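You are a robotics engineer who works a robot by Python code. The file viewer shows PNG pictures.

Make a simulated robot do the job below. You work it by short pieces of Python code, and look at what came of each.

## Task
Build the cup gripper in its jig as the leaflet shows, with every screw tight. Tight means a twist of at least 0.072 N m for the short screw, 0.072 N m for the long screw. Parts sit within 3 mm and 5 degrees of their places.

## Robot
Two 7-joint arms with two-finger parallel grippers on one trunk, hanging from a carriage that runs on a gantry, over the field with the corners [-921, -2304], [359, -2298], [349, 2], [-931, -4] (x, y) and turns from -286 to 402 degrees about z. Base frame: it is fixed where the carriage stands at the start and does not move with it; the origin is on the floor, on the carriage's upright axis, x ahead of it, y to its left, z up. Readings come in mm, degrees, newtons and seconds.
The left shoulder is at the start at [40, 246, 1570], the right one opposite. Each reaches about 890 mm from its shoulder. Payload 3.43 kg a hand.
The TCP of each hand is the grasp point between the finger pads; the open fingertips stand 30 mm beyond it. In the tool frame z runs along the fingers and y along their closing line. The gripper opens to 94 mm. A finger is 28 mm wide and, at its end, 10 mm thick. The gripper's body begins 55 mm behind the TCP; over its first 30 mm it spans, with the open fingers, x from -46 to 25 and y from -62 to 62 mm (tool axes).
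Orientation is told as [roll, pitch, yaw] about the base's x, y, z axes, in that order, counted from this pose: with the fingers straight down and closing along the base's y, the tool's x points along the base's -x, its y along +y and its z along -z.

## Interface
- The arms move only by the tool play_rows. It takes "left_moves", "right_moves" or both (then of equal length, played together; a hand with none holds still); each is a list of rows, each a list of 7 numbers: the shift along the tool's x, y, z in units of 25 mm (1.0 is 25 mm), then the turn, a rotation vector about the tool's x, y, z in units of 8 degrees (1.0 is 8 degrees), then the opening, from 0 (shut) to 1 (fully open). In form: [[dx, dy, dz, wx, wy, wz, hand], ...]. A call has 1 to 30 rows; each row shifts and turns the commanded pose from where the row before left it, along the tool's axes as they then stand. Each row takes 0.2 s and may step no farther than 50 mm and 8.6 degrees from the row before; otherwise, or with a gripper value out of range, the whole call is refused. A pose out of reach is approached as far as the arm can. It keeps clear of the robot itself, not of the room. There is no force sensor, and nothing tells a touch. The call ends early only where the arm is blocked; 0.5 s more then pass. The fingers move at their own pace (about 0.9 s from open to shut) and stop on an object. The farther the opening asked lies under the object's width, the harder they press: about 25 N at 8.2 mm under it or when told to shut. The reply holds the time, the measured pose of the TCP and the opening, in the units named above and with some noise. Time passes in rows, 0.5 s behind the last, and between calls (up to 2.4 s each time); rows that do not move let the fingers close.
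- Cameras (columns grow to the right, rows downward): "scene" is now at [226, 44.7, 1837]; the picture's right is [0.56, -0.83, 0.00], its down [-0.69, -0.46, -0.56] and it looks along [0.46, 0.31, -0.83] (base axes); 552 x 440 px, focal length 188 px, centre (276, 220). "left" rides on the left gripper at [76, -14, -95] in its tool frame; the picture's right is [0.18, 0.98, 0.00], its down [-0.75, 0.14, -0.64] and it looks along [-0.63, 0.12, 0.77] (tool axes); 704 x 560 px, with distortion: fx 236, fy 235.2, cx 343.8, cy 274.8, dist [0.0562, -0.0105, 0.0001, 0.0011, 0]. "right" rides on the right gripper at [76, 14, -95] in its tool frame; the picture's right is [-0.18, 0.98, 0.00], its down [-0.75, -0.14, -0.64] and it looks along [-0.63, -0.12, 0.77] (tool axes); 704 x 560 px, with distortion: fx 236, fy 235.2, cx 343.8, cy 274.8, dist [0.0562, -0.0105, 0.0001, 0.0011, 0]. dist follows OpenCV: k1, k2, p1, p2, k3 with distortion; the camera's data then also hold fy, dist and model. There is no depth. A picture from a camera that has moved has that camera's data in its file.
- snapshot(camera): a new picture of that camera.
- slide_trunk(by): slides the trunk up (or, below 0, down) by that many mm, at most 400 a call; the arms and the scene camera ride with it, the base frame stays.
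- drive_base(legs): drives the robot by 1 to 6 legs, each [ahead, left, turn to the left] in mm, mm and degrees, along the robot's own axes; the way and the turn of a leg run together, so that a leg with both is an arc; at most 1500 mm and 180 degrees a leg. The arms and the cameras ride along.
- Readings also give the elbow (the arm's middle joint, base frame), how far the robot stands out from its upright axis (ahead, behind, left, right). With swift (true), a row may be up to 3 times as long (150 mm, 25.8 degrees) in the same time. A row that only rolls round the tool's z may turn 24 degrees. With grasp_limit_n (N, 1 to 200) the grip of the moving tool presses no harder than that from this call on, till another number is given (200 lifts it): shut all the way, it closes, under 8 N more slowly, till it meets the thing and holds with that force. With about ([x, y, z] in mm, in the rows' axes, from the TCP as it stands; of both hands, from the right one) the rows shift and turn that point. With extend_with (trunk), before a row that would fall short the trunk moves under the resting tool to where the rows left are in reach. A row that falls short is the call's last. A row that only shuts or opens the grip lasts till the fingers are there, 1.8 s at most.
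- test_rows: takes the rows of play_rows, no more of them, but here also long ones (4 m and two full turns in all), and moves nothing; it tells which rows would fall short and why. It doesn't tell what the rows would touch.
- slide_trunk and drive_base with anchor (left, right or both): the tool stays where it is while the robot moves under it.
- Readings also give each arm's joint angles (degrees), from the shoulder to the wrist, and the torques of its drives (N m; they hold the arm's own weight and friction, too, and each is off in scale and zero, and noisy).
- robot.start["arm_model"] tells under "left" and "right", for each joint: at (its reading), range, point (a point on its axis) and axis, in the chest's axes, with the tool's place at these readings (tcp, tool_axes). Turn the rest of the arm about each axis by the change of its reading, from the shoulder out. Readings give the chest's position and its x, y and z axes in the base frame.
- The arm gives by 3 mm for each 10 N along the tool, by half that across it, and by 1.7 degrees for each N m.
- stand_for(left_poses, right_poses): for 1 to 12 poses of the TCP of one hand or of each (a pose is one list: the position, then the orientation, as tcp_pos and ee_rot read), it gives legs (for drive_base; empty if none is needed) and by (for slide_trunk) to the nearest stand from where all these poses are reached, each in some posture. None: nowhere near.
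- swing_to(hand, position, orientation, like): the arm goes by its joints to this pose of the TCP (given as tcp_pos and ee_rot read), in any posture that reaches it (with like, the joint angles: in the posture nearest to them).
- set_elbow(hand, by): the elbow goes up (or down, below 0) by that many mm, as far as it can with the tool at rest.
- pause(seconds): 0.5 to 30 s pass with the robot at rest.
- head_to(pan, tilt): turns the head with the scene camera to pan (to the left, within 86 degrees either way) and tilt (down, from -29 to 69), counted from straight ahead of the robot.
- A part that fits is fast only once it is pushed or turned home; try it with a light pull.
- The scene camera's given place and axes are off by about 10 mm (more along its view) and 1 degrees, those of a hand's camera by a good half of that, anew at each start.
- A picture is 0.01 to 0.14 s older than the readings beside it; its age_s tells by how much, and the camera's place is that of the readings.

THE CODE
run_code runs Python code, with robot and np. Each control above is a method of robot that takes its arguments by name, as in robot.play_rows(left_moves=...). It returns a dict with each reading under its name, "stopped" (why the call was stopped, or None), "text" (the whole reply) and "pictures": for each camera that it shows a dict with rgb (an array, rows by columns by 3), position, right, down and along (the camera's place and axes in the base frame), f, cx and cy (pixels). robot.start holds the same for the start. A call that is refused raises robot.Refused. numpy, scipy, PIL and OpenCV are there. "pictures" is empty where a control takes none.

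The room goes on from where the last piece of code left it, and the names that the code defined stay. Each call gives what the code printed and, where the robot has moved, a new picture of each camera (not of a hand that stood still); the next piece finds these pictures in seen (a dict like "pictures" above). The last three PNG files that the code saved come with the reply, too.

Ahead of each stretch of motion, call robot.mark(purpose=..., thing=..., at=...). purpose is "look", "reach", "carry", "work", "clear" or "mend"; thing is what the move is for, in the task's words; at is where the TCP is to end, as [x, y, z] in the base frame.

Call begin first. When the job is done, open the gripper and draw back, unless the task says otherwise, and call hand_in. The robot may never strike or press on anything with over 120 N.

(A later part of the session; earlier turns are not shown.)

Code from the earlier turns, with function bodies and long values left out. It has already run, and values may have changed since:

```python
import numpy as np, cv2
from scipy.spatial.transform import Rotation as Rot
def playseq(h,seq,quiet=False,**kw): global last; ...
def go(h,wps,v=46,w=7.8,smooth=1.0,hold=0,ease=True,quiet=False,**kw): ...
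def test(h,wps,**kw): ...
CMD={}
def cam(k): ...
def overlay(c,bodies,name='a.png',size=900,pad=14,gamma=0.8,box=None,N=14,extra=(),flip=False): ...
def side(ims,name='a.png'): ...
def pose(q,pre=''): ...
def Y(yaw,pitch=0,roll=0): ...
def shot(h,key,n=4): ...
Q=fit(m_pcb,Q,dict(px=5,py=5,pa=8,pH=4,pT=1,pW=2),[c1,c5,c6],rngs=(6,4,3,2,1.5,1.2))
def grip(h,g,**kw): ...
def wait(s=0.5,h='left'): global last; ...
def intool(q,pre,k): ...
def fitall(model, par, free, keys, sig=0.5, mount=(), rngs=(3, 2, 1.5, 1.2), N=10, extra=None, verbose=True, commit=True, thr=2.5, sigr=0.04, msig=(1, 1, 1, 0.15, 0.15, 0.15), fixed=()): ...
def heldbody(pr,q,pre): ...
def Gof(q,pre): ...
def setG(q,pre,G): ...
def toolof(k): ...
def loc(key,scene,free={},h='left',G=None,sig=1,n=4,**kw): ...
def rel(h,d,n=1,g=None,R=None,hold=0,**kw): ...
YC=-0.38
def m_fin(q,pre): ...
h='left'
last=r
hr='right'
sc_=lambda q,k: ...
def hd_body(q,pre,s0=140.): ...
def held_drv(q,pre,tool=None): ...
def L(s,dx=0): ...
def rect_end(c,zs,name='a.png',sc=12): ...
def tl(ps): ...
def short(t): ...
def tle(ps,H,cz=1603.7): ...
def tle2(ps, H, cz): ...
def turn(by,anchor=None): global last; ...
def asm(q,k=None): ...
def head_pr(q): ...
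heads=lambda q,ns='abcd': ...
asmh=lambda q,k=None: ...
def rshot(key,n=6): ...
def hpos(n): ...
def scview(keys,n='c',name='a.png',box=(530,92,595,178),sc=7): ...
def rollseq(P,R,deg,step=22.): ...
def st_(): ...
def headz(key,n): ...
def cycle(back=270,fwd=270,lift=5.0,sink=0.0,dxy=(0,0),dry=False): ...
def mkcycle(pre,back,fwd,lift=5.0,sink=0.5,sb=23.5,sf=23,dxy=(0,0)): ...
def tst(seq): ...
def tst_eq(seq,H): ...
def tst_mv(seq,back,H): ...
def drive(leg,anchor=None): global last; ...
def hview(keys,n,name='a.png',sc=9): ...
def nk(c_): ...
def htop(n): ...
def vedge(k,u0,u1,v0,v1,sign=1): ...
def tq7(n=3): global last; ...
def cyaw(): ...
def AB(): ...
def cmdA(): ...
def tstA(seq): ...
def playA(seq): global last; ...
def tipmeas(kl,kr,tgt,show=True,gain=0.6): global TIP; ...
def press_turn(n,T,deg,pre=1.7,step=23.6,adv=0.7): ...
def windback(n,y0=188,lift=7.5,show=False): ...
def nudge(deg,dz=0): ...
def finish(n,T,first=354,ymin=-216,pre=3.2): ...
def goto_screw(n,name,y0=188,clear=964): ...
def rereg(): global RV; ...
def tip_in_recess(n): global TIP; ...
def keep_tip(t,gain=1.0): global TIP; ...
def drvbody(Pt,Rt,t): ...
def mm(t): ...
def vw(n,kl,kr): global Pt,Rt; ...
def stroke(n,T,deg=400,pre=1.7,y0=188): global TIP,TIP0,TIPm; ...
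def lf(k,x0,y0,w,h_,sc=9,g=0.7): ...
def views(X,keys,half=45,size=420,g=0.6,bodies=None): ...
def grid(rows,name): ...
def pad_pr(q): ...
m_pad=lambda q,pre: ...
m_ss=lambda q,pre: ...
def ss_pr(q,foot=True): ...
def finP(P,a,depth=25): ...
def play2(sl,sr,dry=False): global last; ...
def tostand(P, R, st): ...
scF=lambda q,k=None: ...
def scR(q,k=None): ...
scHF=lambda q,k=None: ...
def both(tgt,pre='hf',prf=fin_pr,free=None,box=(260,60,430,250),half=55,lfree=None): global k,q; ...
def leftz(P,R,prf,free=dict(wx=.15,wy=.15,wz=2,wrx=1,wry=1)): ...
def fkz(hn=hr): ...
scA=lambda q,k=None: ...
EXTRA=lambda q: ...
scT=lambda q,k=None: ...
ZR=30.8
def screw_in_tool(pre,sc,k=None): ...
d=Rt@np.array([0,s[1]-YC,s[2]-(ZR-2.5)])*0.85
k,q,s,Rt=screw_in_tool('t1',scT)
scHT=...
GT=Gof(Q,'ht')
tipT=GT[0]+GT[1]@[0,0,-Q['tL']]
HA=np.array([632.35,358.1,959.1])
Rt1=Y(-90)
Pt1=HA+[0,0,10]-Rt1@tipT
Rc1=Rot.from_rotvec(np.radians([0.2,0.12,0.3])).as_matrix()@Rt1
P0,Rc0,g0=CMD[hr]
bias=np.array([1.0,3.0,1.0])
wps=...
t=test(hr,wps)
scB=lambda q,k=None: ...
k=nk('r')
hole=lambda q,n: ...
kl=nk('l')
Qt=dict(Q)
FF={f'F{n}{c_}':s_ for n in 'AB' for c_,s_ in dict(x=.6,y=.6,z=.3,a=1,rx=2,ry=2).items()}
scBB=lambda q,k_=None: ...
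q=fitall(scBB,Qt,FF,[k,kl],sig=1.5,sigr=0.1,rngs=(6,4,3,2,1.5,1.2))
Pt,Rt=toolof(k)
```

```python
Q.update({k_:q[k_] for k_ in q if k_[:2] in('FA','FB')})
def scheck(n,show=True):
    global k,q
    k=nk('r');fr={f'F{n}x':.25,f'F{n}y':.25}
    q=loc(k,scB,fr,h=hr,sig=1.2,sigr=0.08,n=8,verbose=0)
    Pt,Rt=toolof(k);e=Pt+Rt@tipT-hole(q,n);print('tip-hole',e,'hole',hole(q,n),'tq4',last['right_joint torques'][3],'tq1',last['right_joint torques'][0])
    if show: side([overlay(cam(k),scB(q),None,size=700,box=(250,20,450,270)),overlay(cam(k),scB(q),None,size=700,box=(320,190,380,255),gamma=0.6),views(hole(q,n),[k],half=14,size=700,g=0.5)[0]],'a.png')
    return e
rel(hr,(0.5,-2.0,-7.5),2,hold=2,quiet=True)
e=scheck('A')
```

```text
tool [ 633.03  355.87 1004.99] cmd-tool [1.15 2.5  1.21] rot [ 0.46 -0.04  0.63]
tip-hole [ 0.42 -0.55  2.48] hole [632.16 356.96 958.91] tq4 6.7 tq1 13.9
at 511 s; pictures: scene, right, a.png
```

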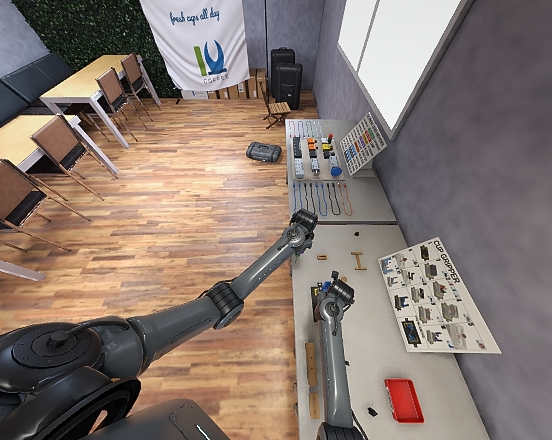

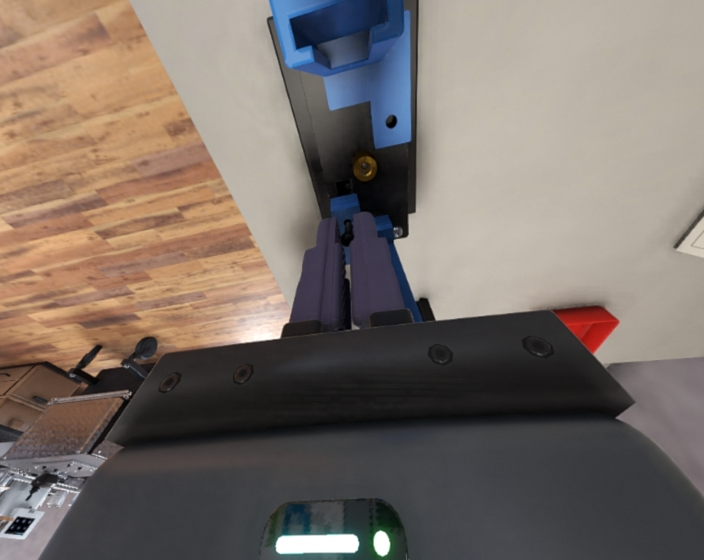

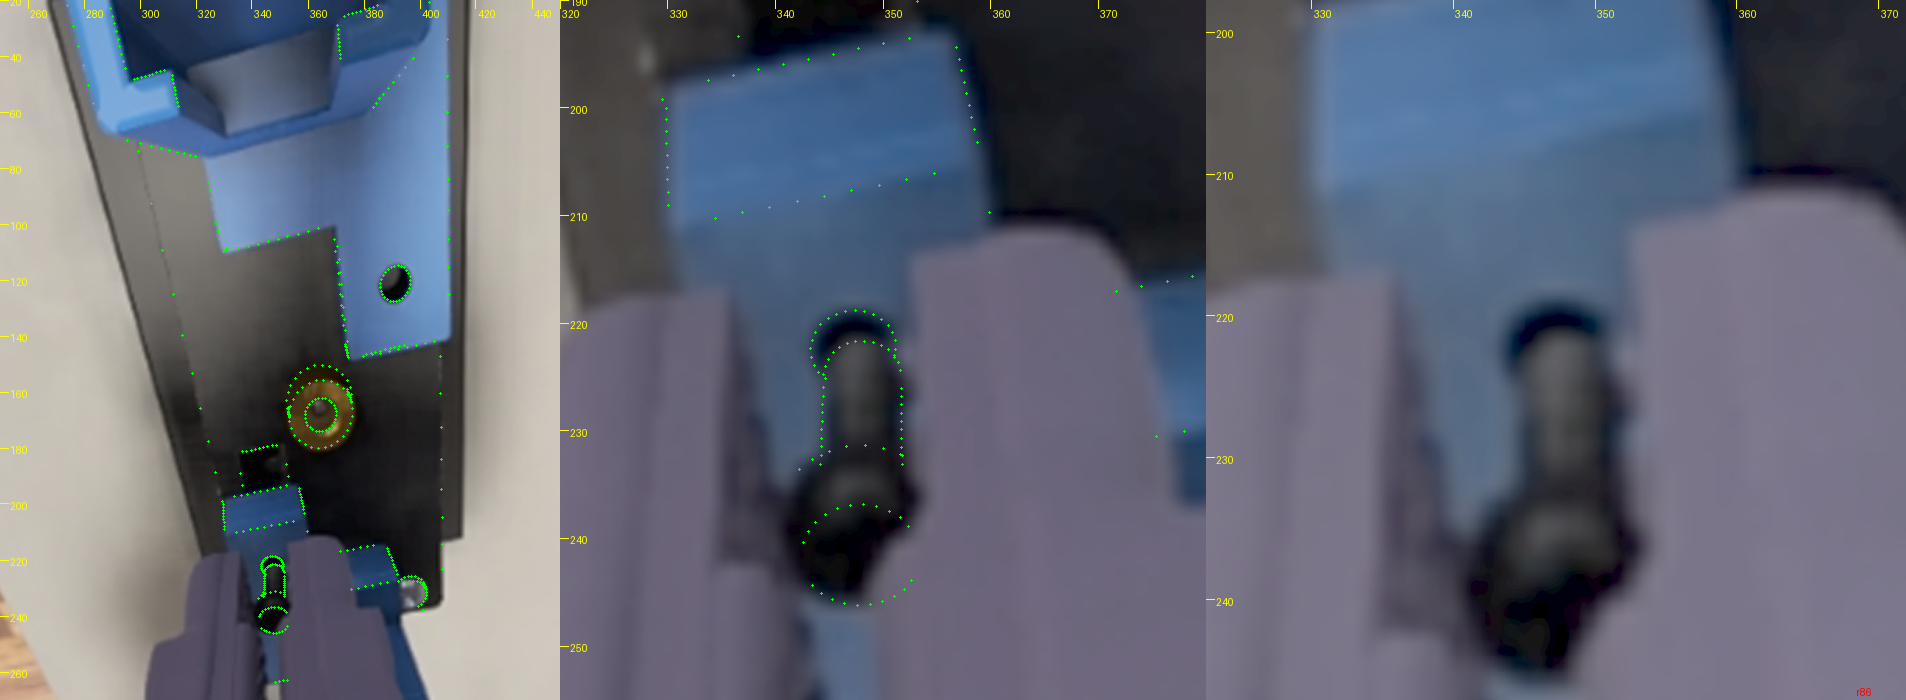

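```python
P0,Rc0,g0=CMD[hr];c_=np.array([-0.4,0.45,0])
seq=[(P0+c_+[0,0,dz],Rc0,g0) for dz in(-0.8,-2.0,-3.6,-5.2)]
playseq(hr,seq+[seq[-1]],quiet=True)
e=scheck('A')
```

```text
tool [ 633.15  356.22 1000.14] cmd-tool [0.64 2.59 0.86] rot [ 0.65 -0.09  0.58]
tip-hole [ 0.62 -0.53 -2.37] hole [632.04 357.15 958.91] tq4 6.87 tq1 13.43
at 512 s; pictures: scene, right, a.png
```

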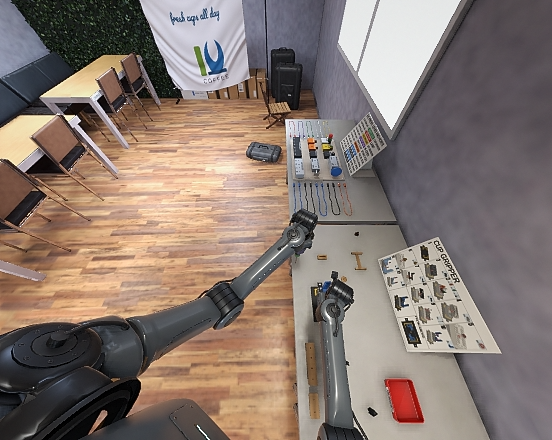

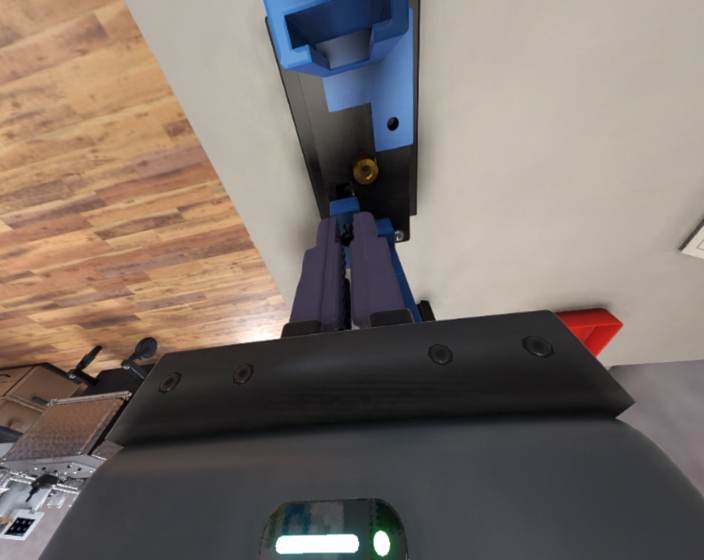

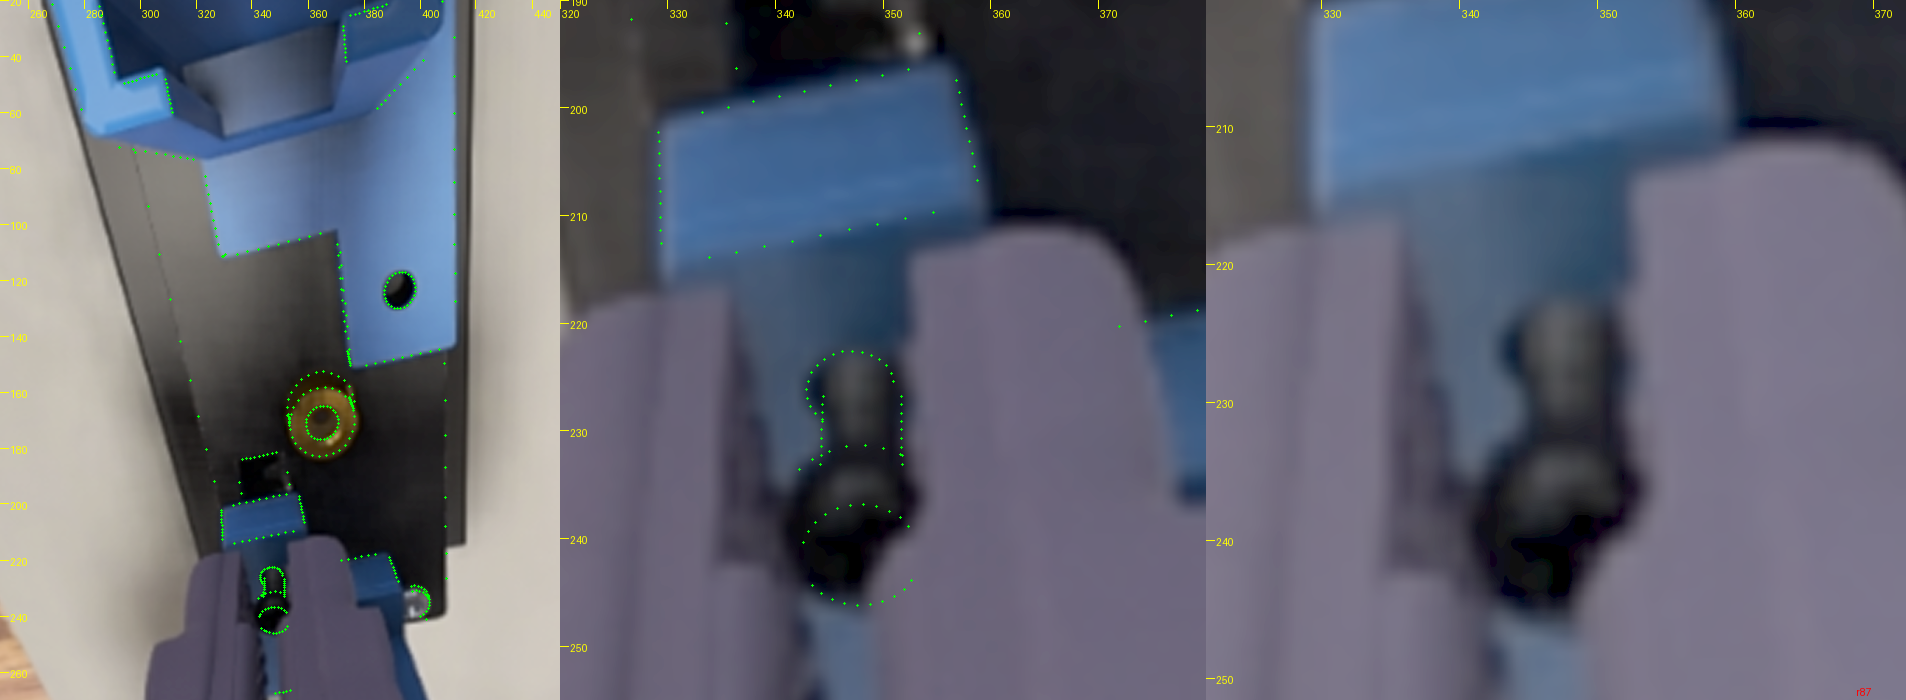

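```python
P0,Rc0,g0=CMD[hr];c_=np.array([-0.75,0.8,0])
seq=[(P0+c_*f_+[0,0,dz],Rc0,g0) for f_,dz in((0.7,-1.3),(1,-2.8),(1,-4.4),(1,-6.0))]
playseq(hr,seq+[seq[-1]],quiet=True)
e=scheck('A')
```

```text
tool [632.14 356.38 994.66] cmd-tool [0.9  3.23 0.34] rot [ 0.44 -0.13  0.55]
tip-hole [-0.3  -0.76 -7.85] hole [631.91 357.7  958.91] tq4 6.95 tq1 13.49
at 513 s; pictures: scene, right, a.png
```

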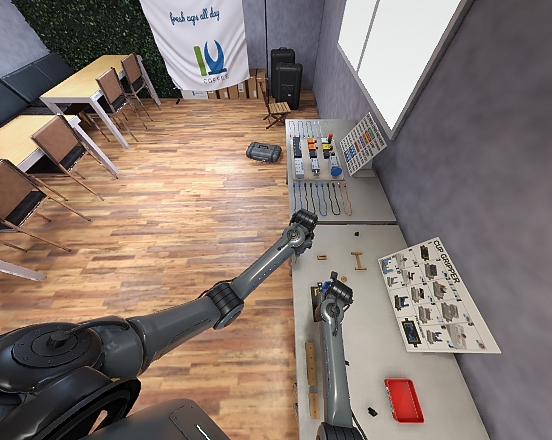

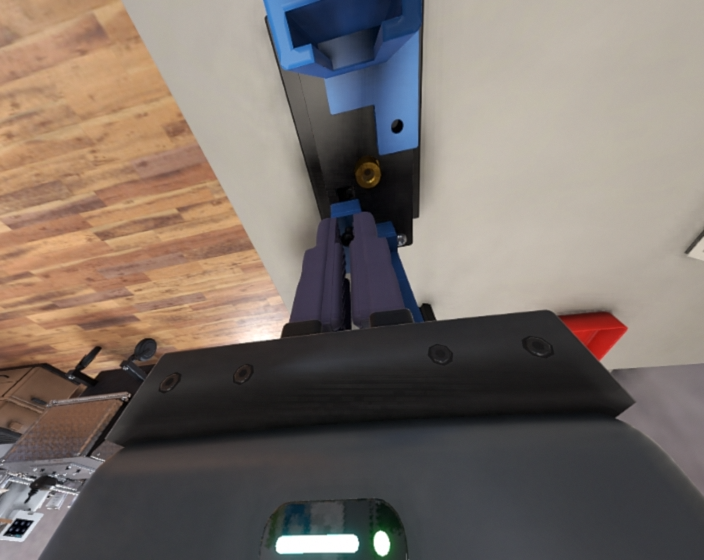

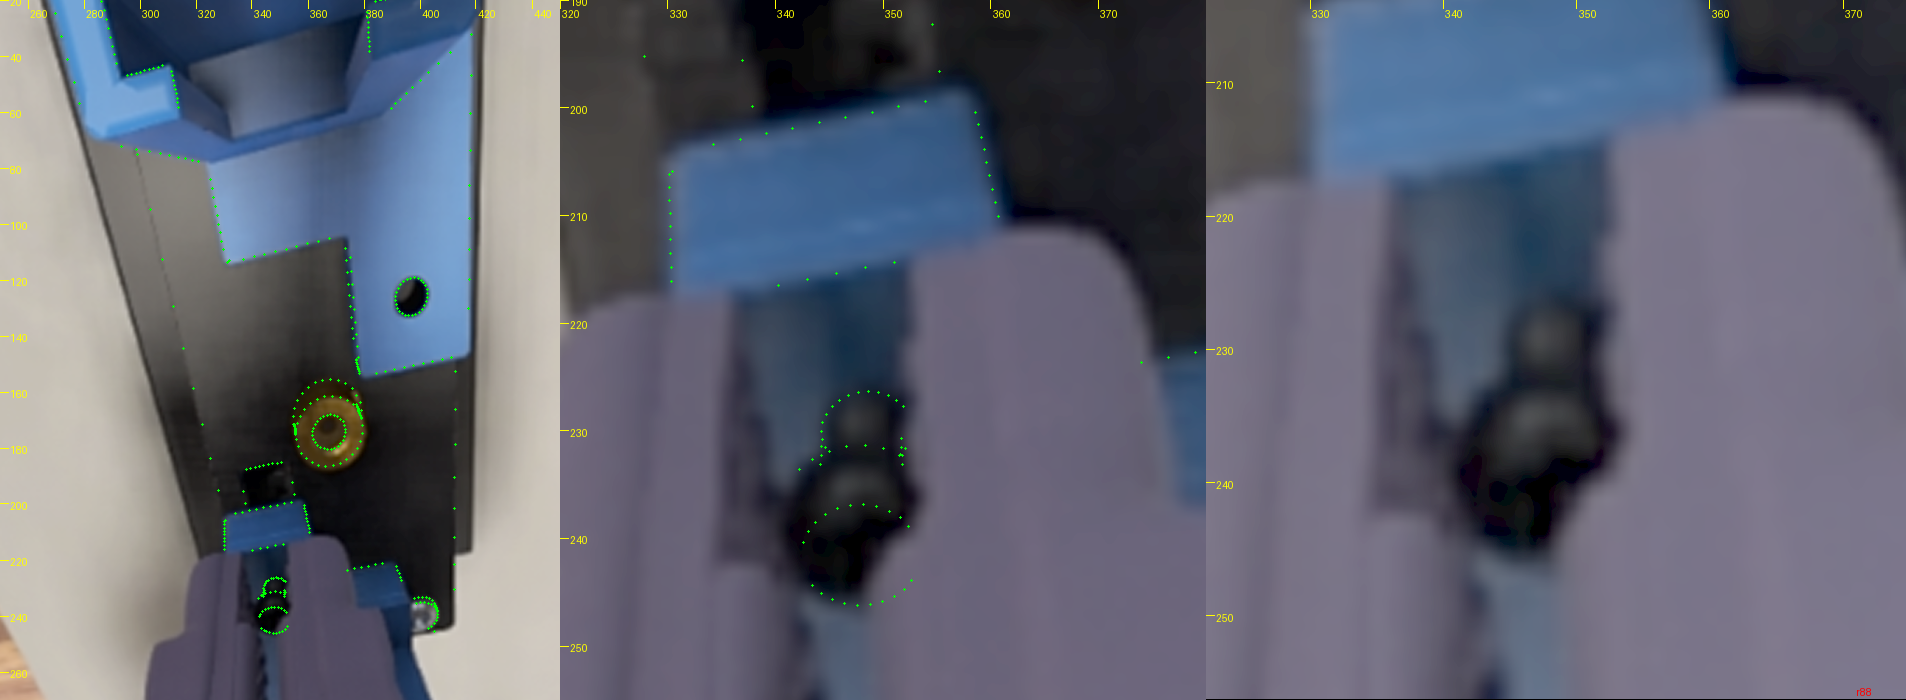

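```python
rel(hr,(0,0.2,-3.9),2,hold=1,quiet=True)
e=scheck('A')
```

```text
tool [631.87 357.08 990.01] cmd-tool [1.17 2.74 1.1 ] rot [ 0.48 -0.09  0.56]
tip-hole [ -0.72   0.   -12.5 ] hole [632.09 357.6  958.91] tq4 6.82 tq1 14.18
at 514 s; pictures: scene, right, a.png
```

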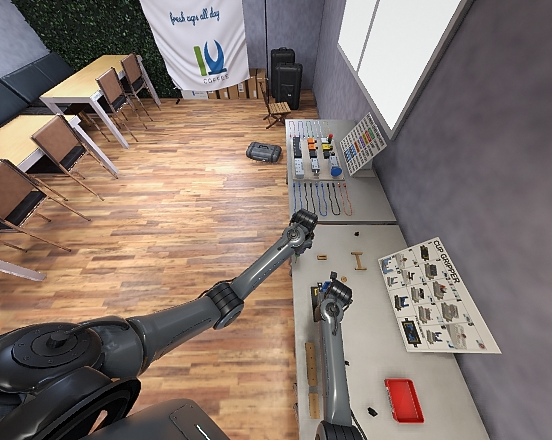

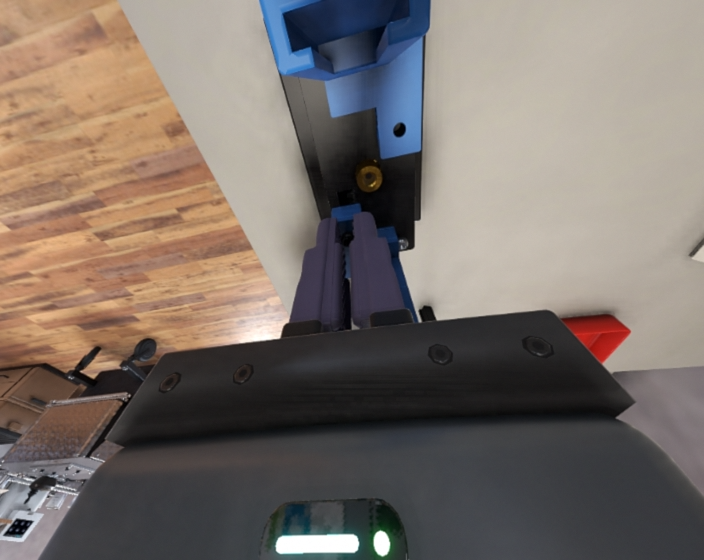

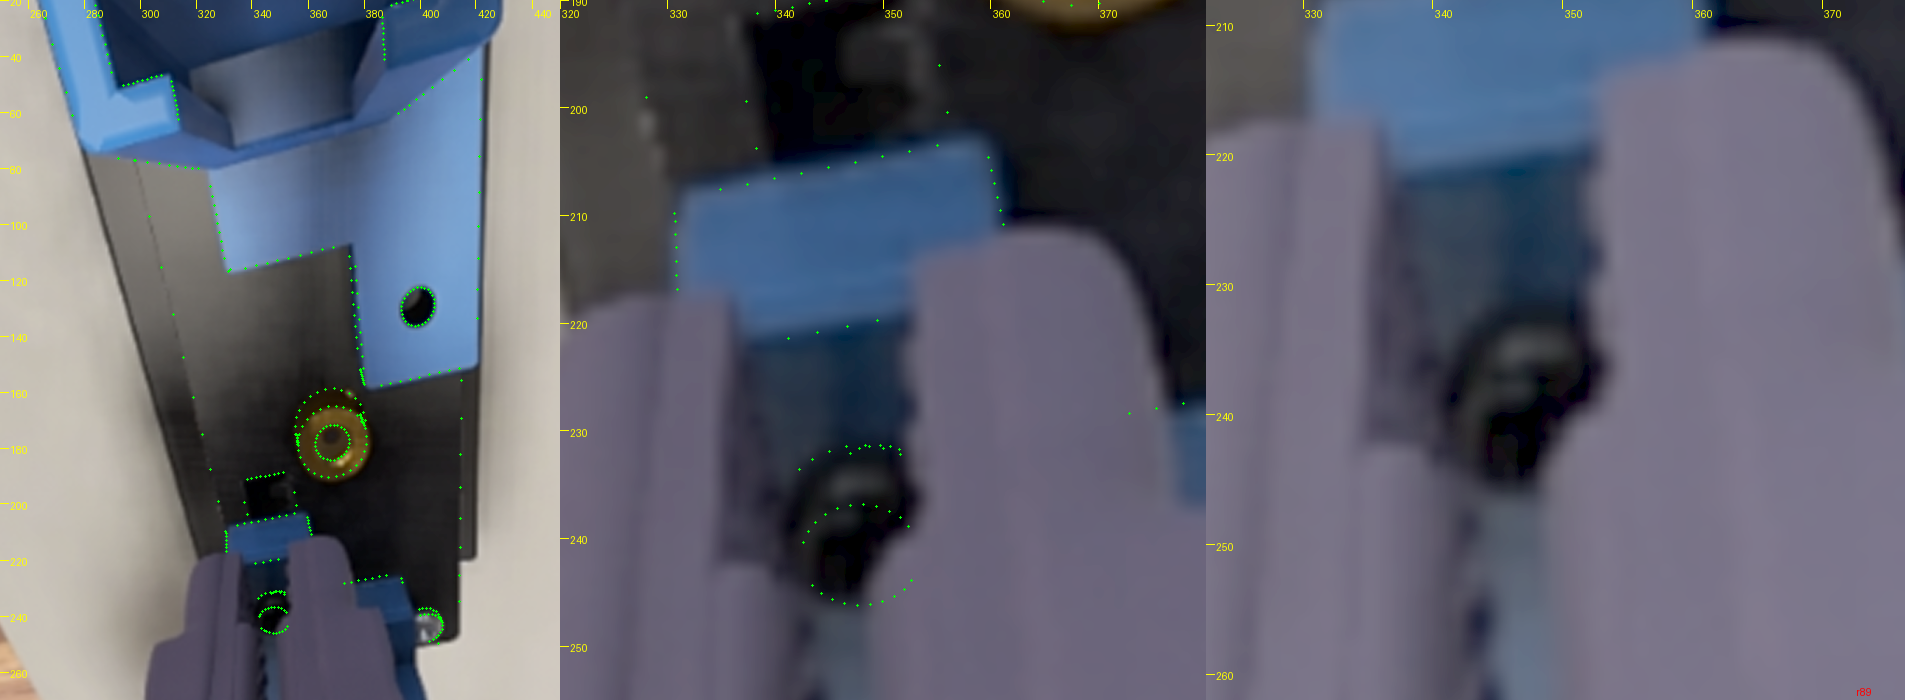

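```python
P0,Rc0,g0=CMD[hr]
robot.mark(purpose='clear',thing='first short screw',at=[float(x) for x in P0+[0,0,78]])
grip(hr,20)
k=nk('r');shot(hr,k,6);kREL=k
P0,Rc0,g0=CMD[hr]
Rg=Y(0);Pg=np.array([Q['t2x'],Q['t2y'],Q['t2z']-2.5+ZR])-Rg@[0,YC,0];bias=np.array([2.6,3.6,-0.5])
Rcg=Rot.from_rotvec(np.radians([0.25,-0.13,0.5])).as_matrix()@Rg
robot.mark(purpose='reach',thing='second short screw',at=[float(x) for x in Pg])
wps=[(P0+[0,0,70],Rc0,20,30),(P0+[-3,-30,88],Y(-84),20),(P0+[-8,-110,75],Y(-58),22),(Pg+bias+[0,20,80],Y(-8),22),(Pg+bias+[0,0,22],Rcg,22,35)]
t=test(hr,wps);assert 'every row' in t['text']
go(hr,wps,hold=1,smooth=0.4)
scT2=lambda q,k=None:m_ss(q,'t2')
k,q,s,Rt=screw_in_tool('t2',scT2)
kl=nk('l');shot(h,kl,8)
Q.update(SAx=632.2,SAy=357.6,SAz=962.1)
scL=lambda q,k_=None:asmh(q)+EXTRA(q)+m_ss(q,'SA')
q2=fitall(scL,Q,dict(FAx=.5,FAy=.5,FArx=1.5,FAry=1.5,SAx=.3,SAy=.3,SAz=2),[kl],sig=1.5,sigr=0.08)
side(views(pose(q,'t2')[0],[k],half=25,size=600,bodies=lambda k_:m_ss(q,'t2'))+views((640,355,975),[kl],half=70,size=600,bodies=lambda k_:scL(q2),g=0.7)+[overlay(cam(kREL),m_ss(Q,'SA'),None,size=600,box=(320,200,380,260),gamma=0.6)],'a.png')
```

```text
right t=514.9 stop=None P=[631.5 357.3 990.3] rpy=[-0.4, -0.2, -90.4] gap=20.1 dP=[-1.54 -2.52 -0.81] dR=[-0.4   0.28 -0.7 ]
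   q=[12.3, -9.9, -24.7, 68.4, 29.6, -83.1, 144.1] tq=[13.64, -8.45, -0.62, 6.65, 0.0, 0.02, -0.1] chestz=1570.2
16 rows: every row is in reach
right t=518.5 stop=None P=[618.2  74.7 913.6] rpy=[-0.2, -0.3, 0.0] gap=21.8 dP=[-3.05 -4.34  0.  ] dR=[-0.45 -0.17 -0.5 ]
   q=[-27.9, 10.9, -15.9, 99.0, -4.7, -69.4, 80.3] tq=[0.57, 1.37, 0.17, 6.56, -0.06, 0.01, -0.12] chestz=1569.5
tool [617.64  74.96 912.87] cmd-tool [3.61 4.08 0.73] rot [0.66 0.06 0.4 ]
screw in tool [-1.33  0.6  49.06]
FAx=630.84(0.14) FAy=358.64(0.13) FArx=4.18(0.27) FAry=4.22(0.28) SAx=632.13(0.23) SAy=357.59(0.22) SAz=960.43(0.36)
   l180 [-0.18 -0.63  0.92 -0.03  0.02  0.04] n 671 med 0.22
at 518 s; pictures: scene, right, a.png
```

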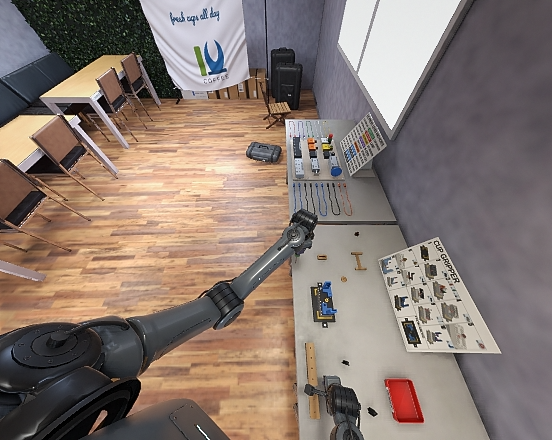

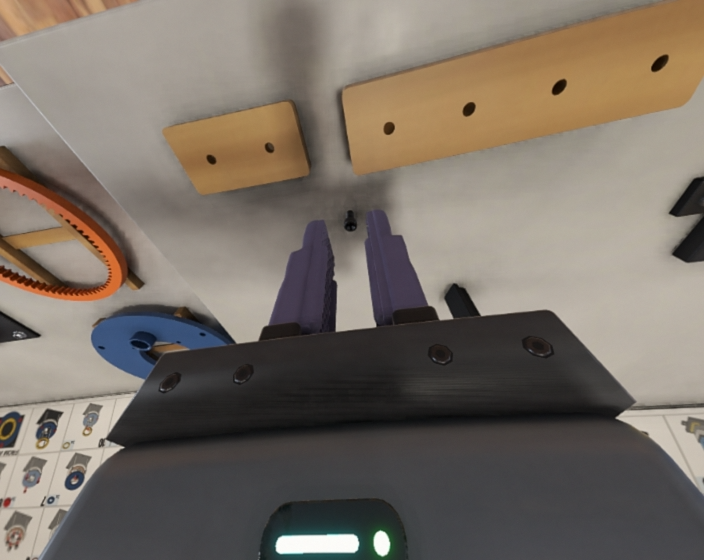

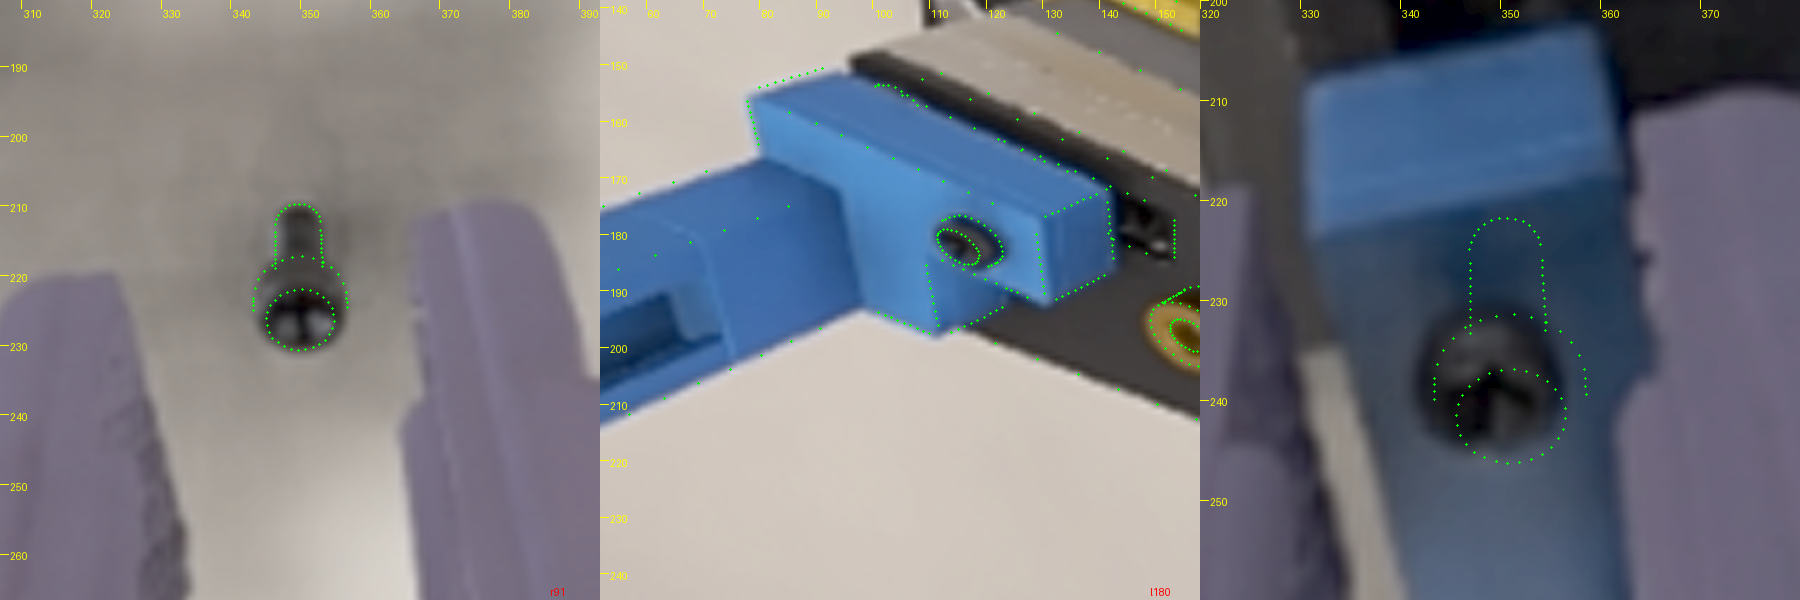

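```python
Q.update({k_:q[k_] for k_ in ['t2x','t2y']})
d=Rt@(s-[0,YC,ZR-2.5]);Rfix=Rot.from_rotvec(0.8*Rot.from_matrix(Rg@Rt.T).as_rotvec()).as_matrix()@CMD[hr][1]
P0=CMD[hr][0]
playseq(hr,[(P0+d*[0.8,0.8,0.45],Rfix,19),(P0+d*[1,1,0.8],Rfix,17),(P0+d,Rfix,17),(P0+d,Rfix,17)],quiet=True)
k,q,s,Rt=screw_in_tool('t2',scT2)
side(views(pose(q,'t2')[0],[k],half=25,size=700,bodies=lambda k_:m_ss(q,'t2')),'a.png')
```

```text
tool [619.86  76.9  892.42] cmd-tool [2.79 2.97 0.41] rot [ 0.34 -0.23  0.8 ]
screw in tool [ 0.25 -1.38 28.62]
at 520 s; pictures: scene, right, a.png
```

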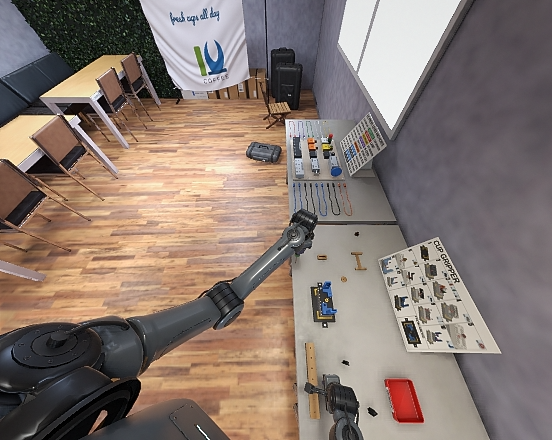

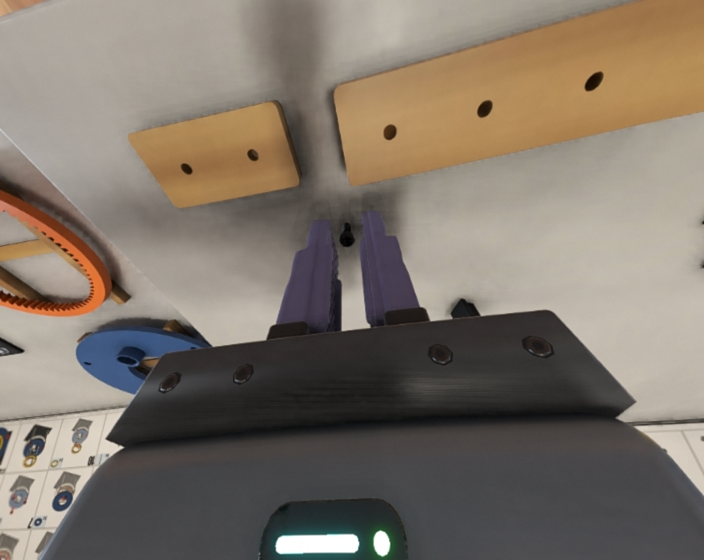

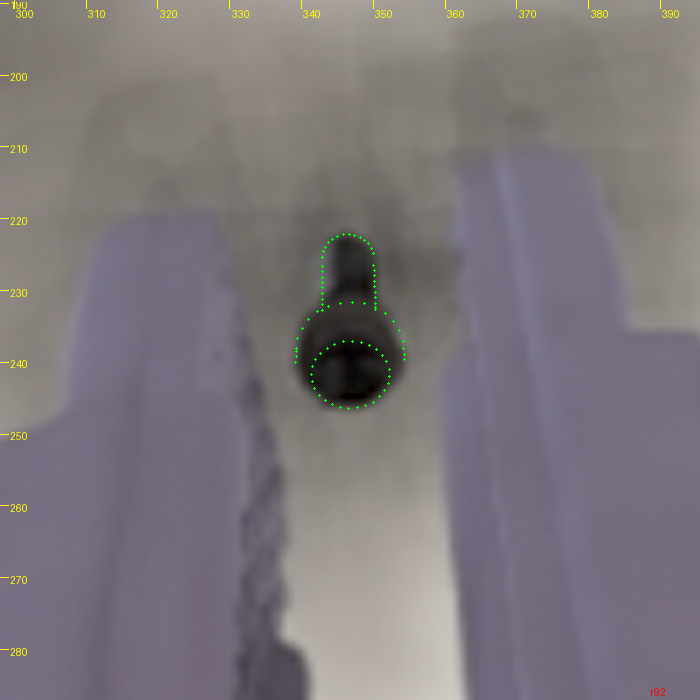

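```python
d=Rt@np.array([0,s[1]-YC,s[2]-(ZR-2.5)])*0.85
rel(hr,d,1,hold=1,g=13,quiet=True)
k,q,s,Rt=screw_in_tool('t2',scT2)
if abs(s[1]-YC)<0.9:
    grip(hr,0);wait(0.5,hr)
    setG(Q,'ht',intool(q,'t2',k));Q['hta']=0.;Q['htrx']=0.;Q['htry']=0.
    k=nk('r');shot(hr,k,8)
    q=fitall(scHT,Q,dict(htx=.5,hty=1,htrx=3,htry=1),[k],sig=0.01,sigr=0.001,commit=False,rngs=(2,1.5,1.2));q['_tool']=toolof(k)
    side([overlay(cam(k),scHT(q),None,size=800,box=(320,200,380,270),gamma=0.6)],'a.png')
```

```text
tool [619.64  76.48 892.36] cmd-tool [3.   2.54 0.2 ] rot [ 0.35 -0.22  0.8 ]
screw in tool [ 0.15 -1.18 28.56]
right t=521.1 stop=None P=[619.   76.6 892.4] rpy=[0.3, 0.2, -0.3] gap=7.7 dP=[-3.64 -2.42 -0.16] dR=[-0.28  0.18 -0.72]
   q=[-26.4, 9.9, -15.2, 94.3, -5.0, -66.1, 79.8] tq=[0.59, 0.87, 0.27, 6.02, 0.0, 0.0, -0.12] chestz=1569.5
right t=521.6 stop=None P=[619.   76.6 892.4] rpy=[0.3, 0.2, -0.3] gap=7.7 dP=[-3.64 -2.42 -0.16] dR=[-0.28  0.18 -0.72]
   q=[-26.4, 9.9, -15.2, 94.3, -5.0, -66.1, 79.8] tq=[0.67, 1.0, 0.22, 6.01, 0.01, -0.02, -0.11] chestz=1569.5
htx=-0.17(0.12) hty=-0.73(0.17) htrx=-0.52(0.80) htry=-0.26(0.59)
   r94 [0. 0. 0. 0. 0. 0.] n 33 med 0.32
at 522 s; pictures: scene, right, a.png
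```

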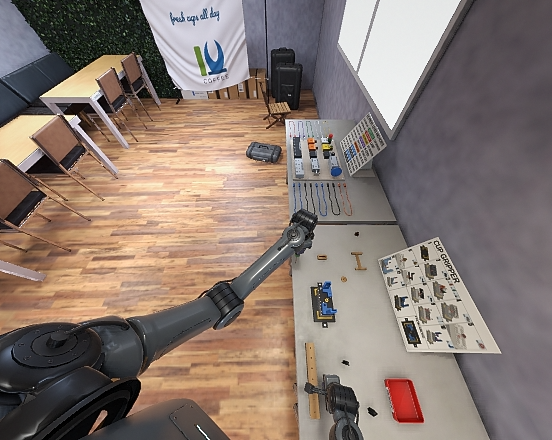

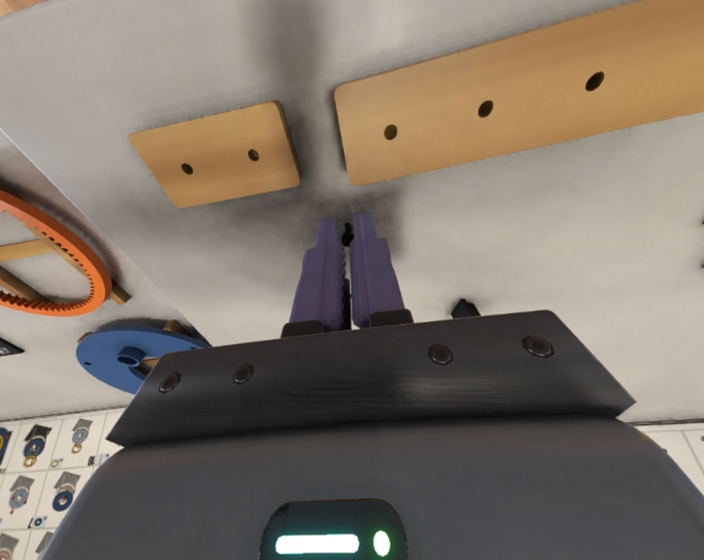

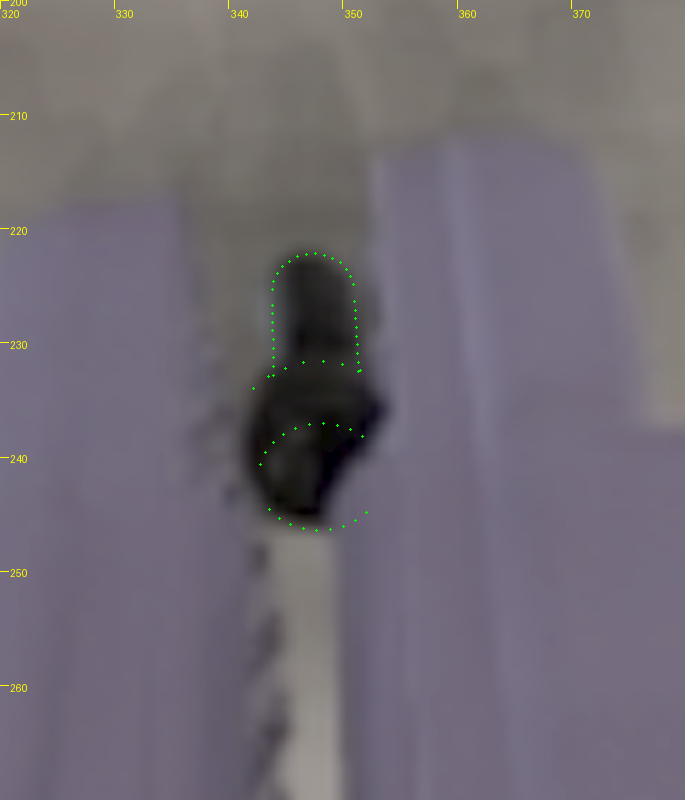

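```python
Q.update({k_:q[k_] for k_ in q if k_.startswith('ht')});Q['htrx']=-1.0;GT=Gof(Q,'ht');tipT=GT[0]+GT[1]@[0,0,-Q['tL']];print(tipT)
Q.update(FAx=631.3,FAy=358.3,FArx=3.3,FAry=3.2)
HB=hole(Q,'B');Rt1=Y(90);Pt1=HB+[0,0,9]-Rt1@tipT
Rc1=Rot.from_rotvec(np.radians([0.1,0.12,0.8])).as_matrix()@Rt1
P0,Rc0,g0=CMD[hr];bias=np.array([1.0,2.6,2.0])
robot.mark(purpose='carry',thing='second short screw',at=[float(x) for x in Pt1-[0,0,22]])
wps=[(P0+[0,0,25],Rc0,0,20),(np.array([635,170,1030.]),Y(35),0),(np.array([655,290,1093.]),Y(72),0),(np.array([662,385,1092.]),Y(89),0),(Pt1+bias+[0,-3,35],Rc1,0,35),(Pt1+bias,Rc1,0,20)]
t=test(hr,wps);assert 'every row' in t['text']
go(hr,wps,hold=1,smooth=0.4)
EXTRA=lambda q:m_fin(q,'FB')+m_fin(q,'FA')+m_ss(q,'SA')
k=nk('r');shot(hr,k,8);kl=nk('l');shot(h,kl,8)
FF={f'F{n}{c_}':s_ for n in 'AB' for c_,s_ in dict(x=.6,y=.6,z=.3,a=1,rx=1.5,ry=1.5).items()};FF.update(SAx=.5,SAy=.5,SAz=1.5,hty=.2,htrx=1.5)
q=fitall(scBB,Q,FF,[k,kl],sig=1.5,sigr=0.1,rngs=(6,4,3,2,1.5,1.2));q['_tool']=toolof(k)
GT=Gof(q,'ht');tipT=GT[0]+GT[1]@[0,0,-Q['tL']]
Pt,Rt=toolof(k);print('cmd-tool',CMD[hr][0]-Pt,'tip-hole',Pt+Rt@tipT-hole(q,'B'),hole(q,'A'),hole(q,'B'))
side([overlay(cam(k),scBB(q,k),None,size=800,box=(250,0,450,270)),overlay(cam(k),scBB(q,k),None,size=800,box=(320,190,380,255),gamma=0.6)],'a.png')
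```

```text
[ 0.1  -1.01 44.26]
17 rows: every row is in reach
right t=525.4 stop=None P=[ 662.5  405.5 1012.1] rpy=[0.1, 0.2, 90.2] gap=7.7 dP=[ 0.15 -2.37 -1.85] dR=[-0.3  -0.02 -0.6 ]
   q=[26.3, -4.9, -20.3, 56.2, -34.4, -81.3, 21.0] tq=[18.34, -5.29, 0.74, 6.7, 0.06, 0.02, -0.12] chestz=1569.1
FAx=631.08(0.08) FAy=358.40(0.08) FAz=940.34(0.13) FAa=90.23(0.12) FArx=2.55(0.09) FAry=2.21(0.09) FBx=663.23(0.09) FBy=404.00(0.09) FBz=940.47(0.15) FBa=-89.74(0.19) FBrx=-2.52(0.11) FBry=-2.74(0.15) SAx=631.84(0.09) SAy=357.66(0.08) SAz=960.65(0.19) hty=-0.79(0.13) htrx=-1.46(0.67)
   r95 [-1.46 -0.57 -1.63  0.01 -0.03 -0.17] n 362 med 0.29
   l181 [-0.93 -0.47  0.19 -0.04 -0.1   0.03] n 689 med 0.17
cmd-tool [0.35 2.12 3.83] tip-hole [0.68 0.69 7.6 ] [631.77 357.6  958.14] [662.38 404.79 958.26]
at 525 s; pictures: scene, right, a.png
```

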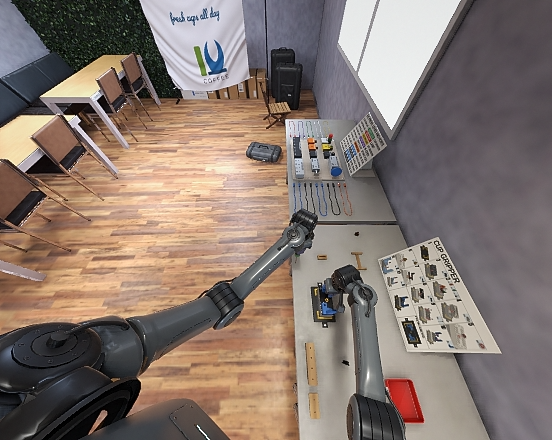

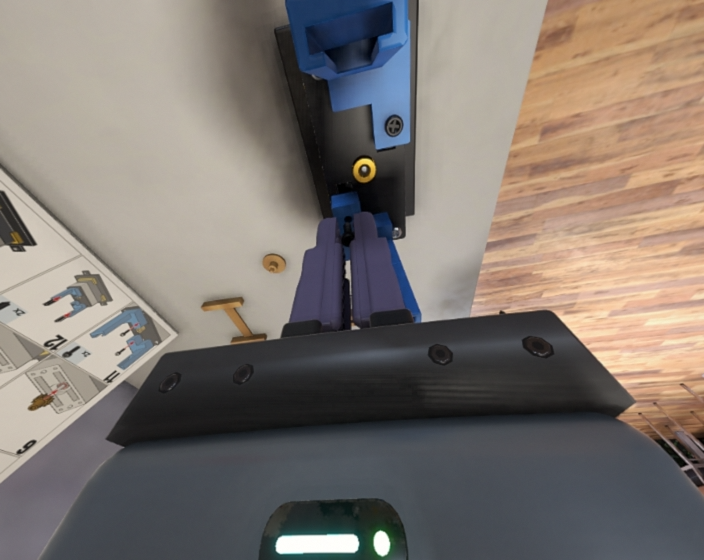

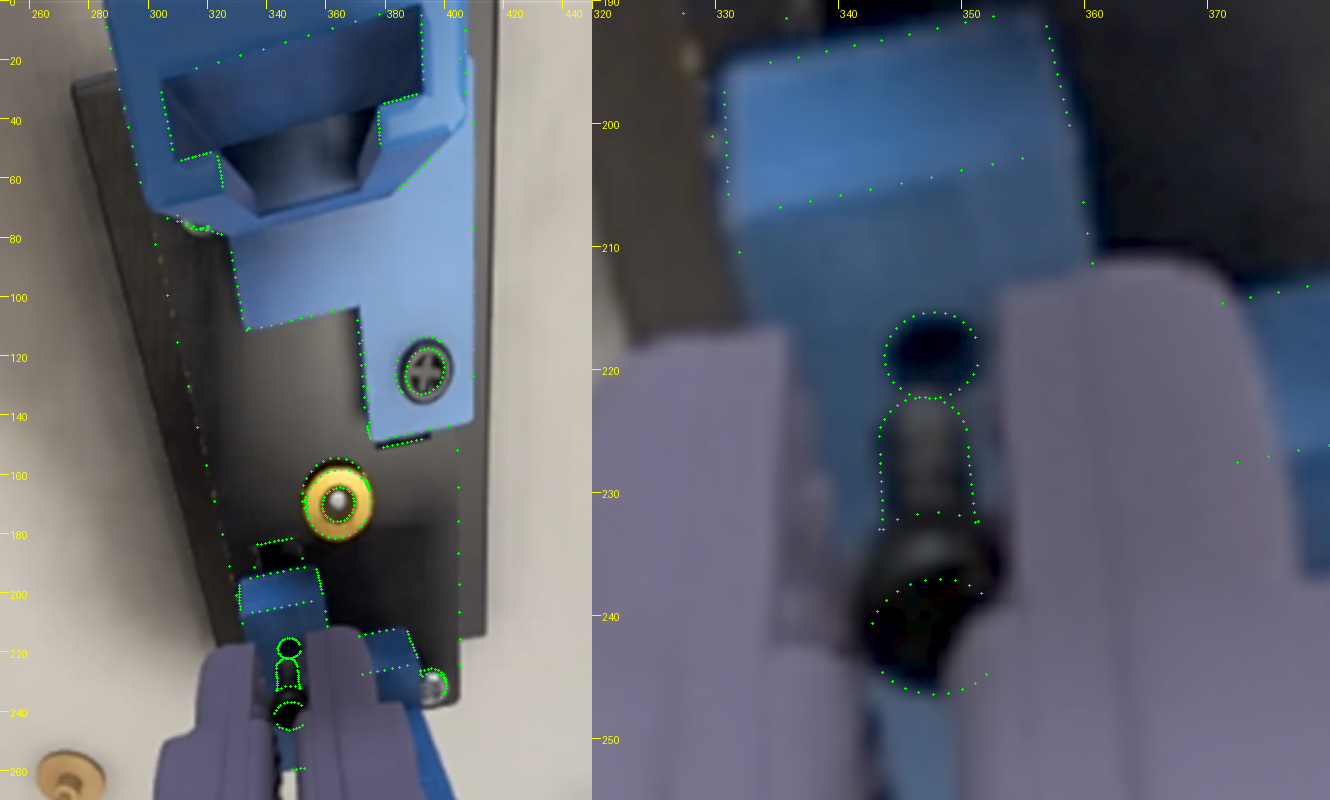

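```python
Q.update({k_:q[k_] for k_ in q if k_[:2] in('FA','FB','SA','ht')})
rel(hr,(-0.65,-0.45,-5.6),2,hold=2,quiet=True)
e=scheck('B');print(last['right_tcp_pos'])
```

```text
tool [ 661.12  405.43 1004.16] cmd-tool [0.58 1.99 4.2 ] rot [ 0.36 -0.25  0.57]
tip-hole [-0.32  0.59  1.63] hole [662.34 404.54 958.26] tq4 6.76 tq1 17.62
[661.8, 405.4, 1007.2]
at 526 s; pictures: scene, right, a.png
```

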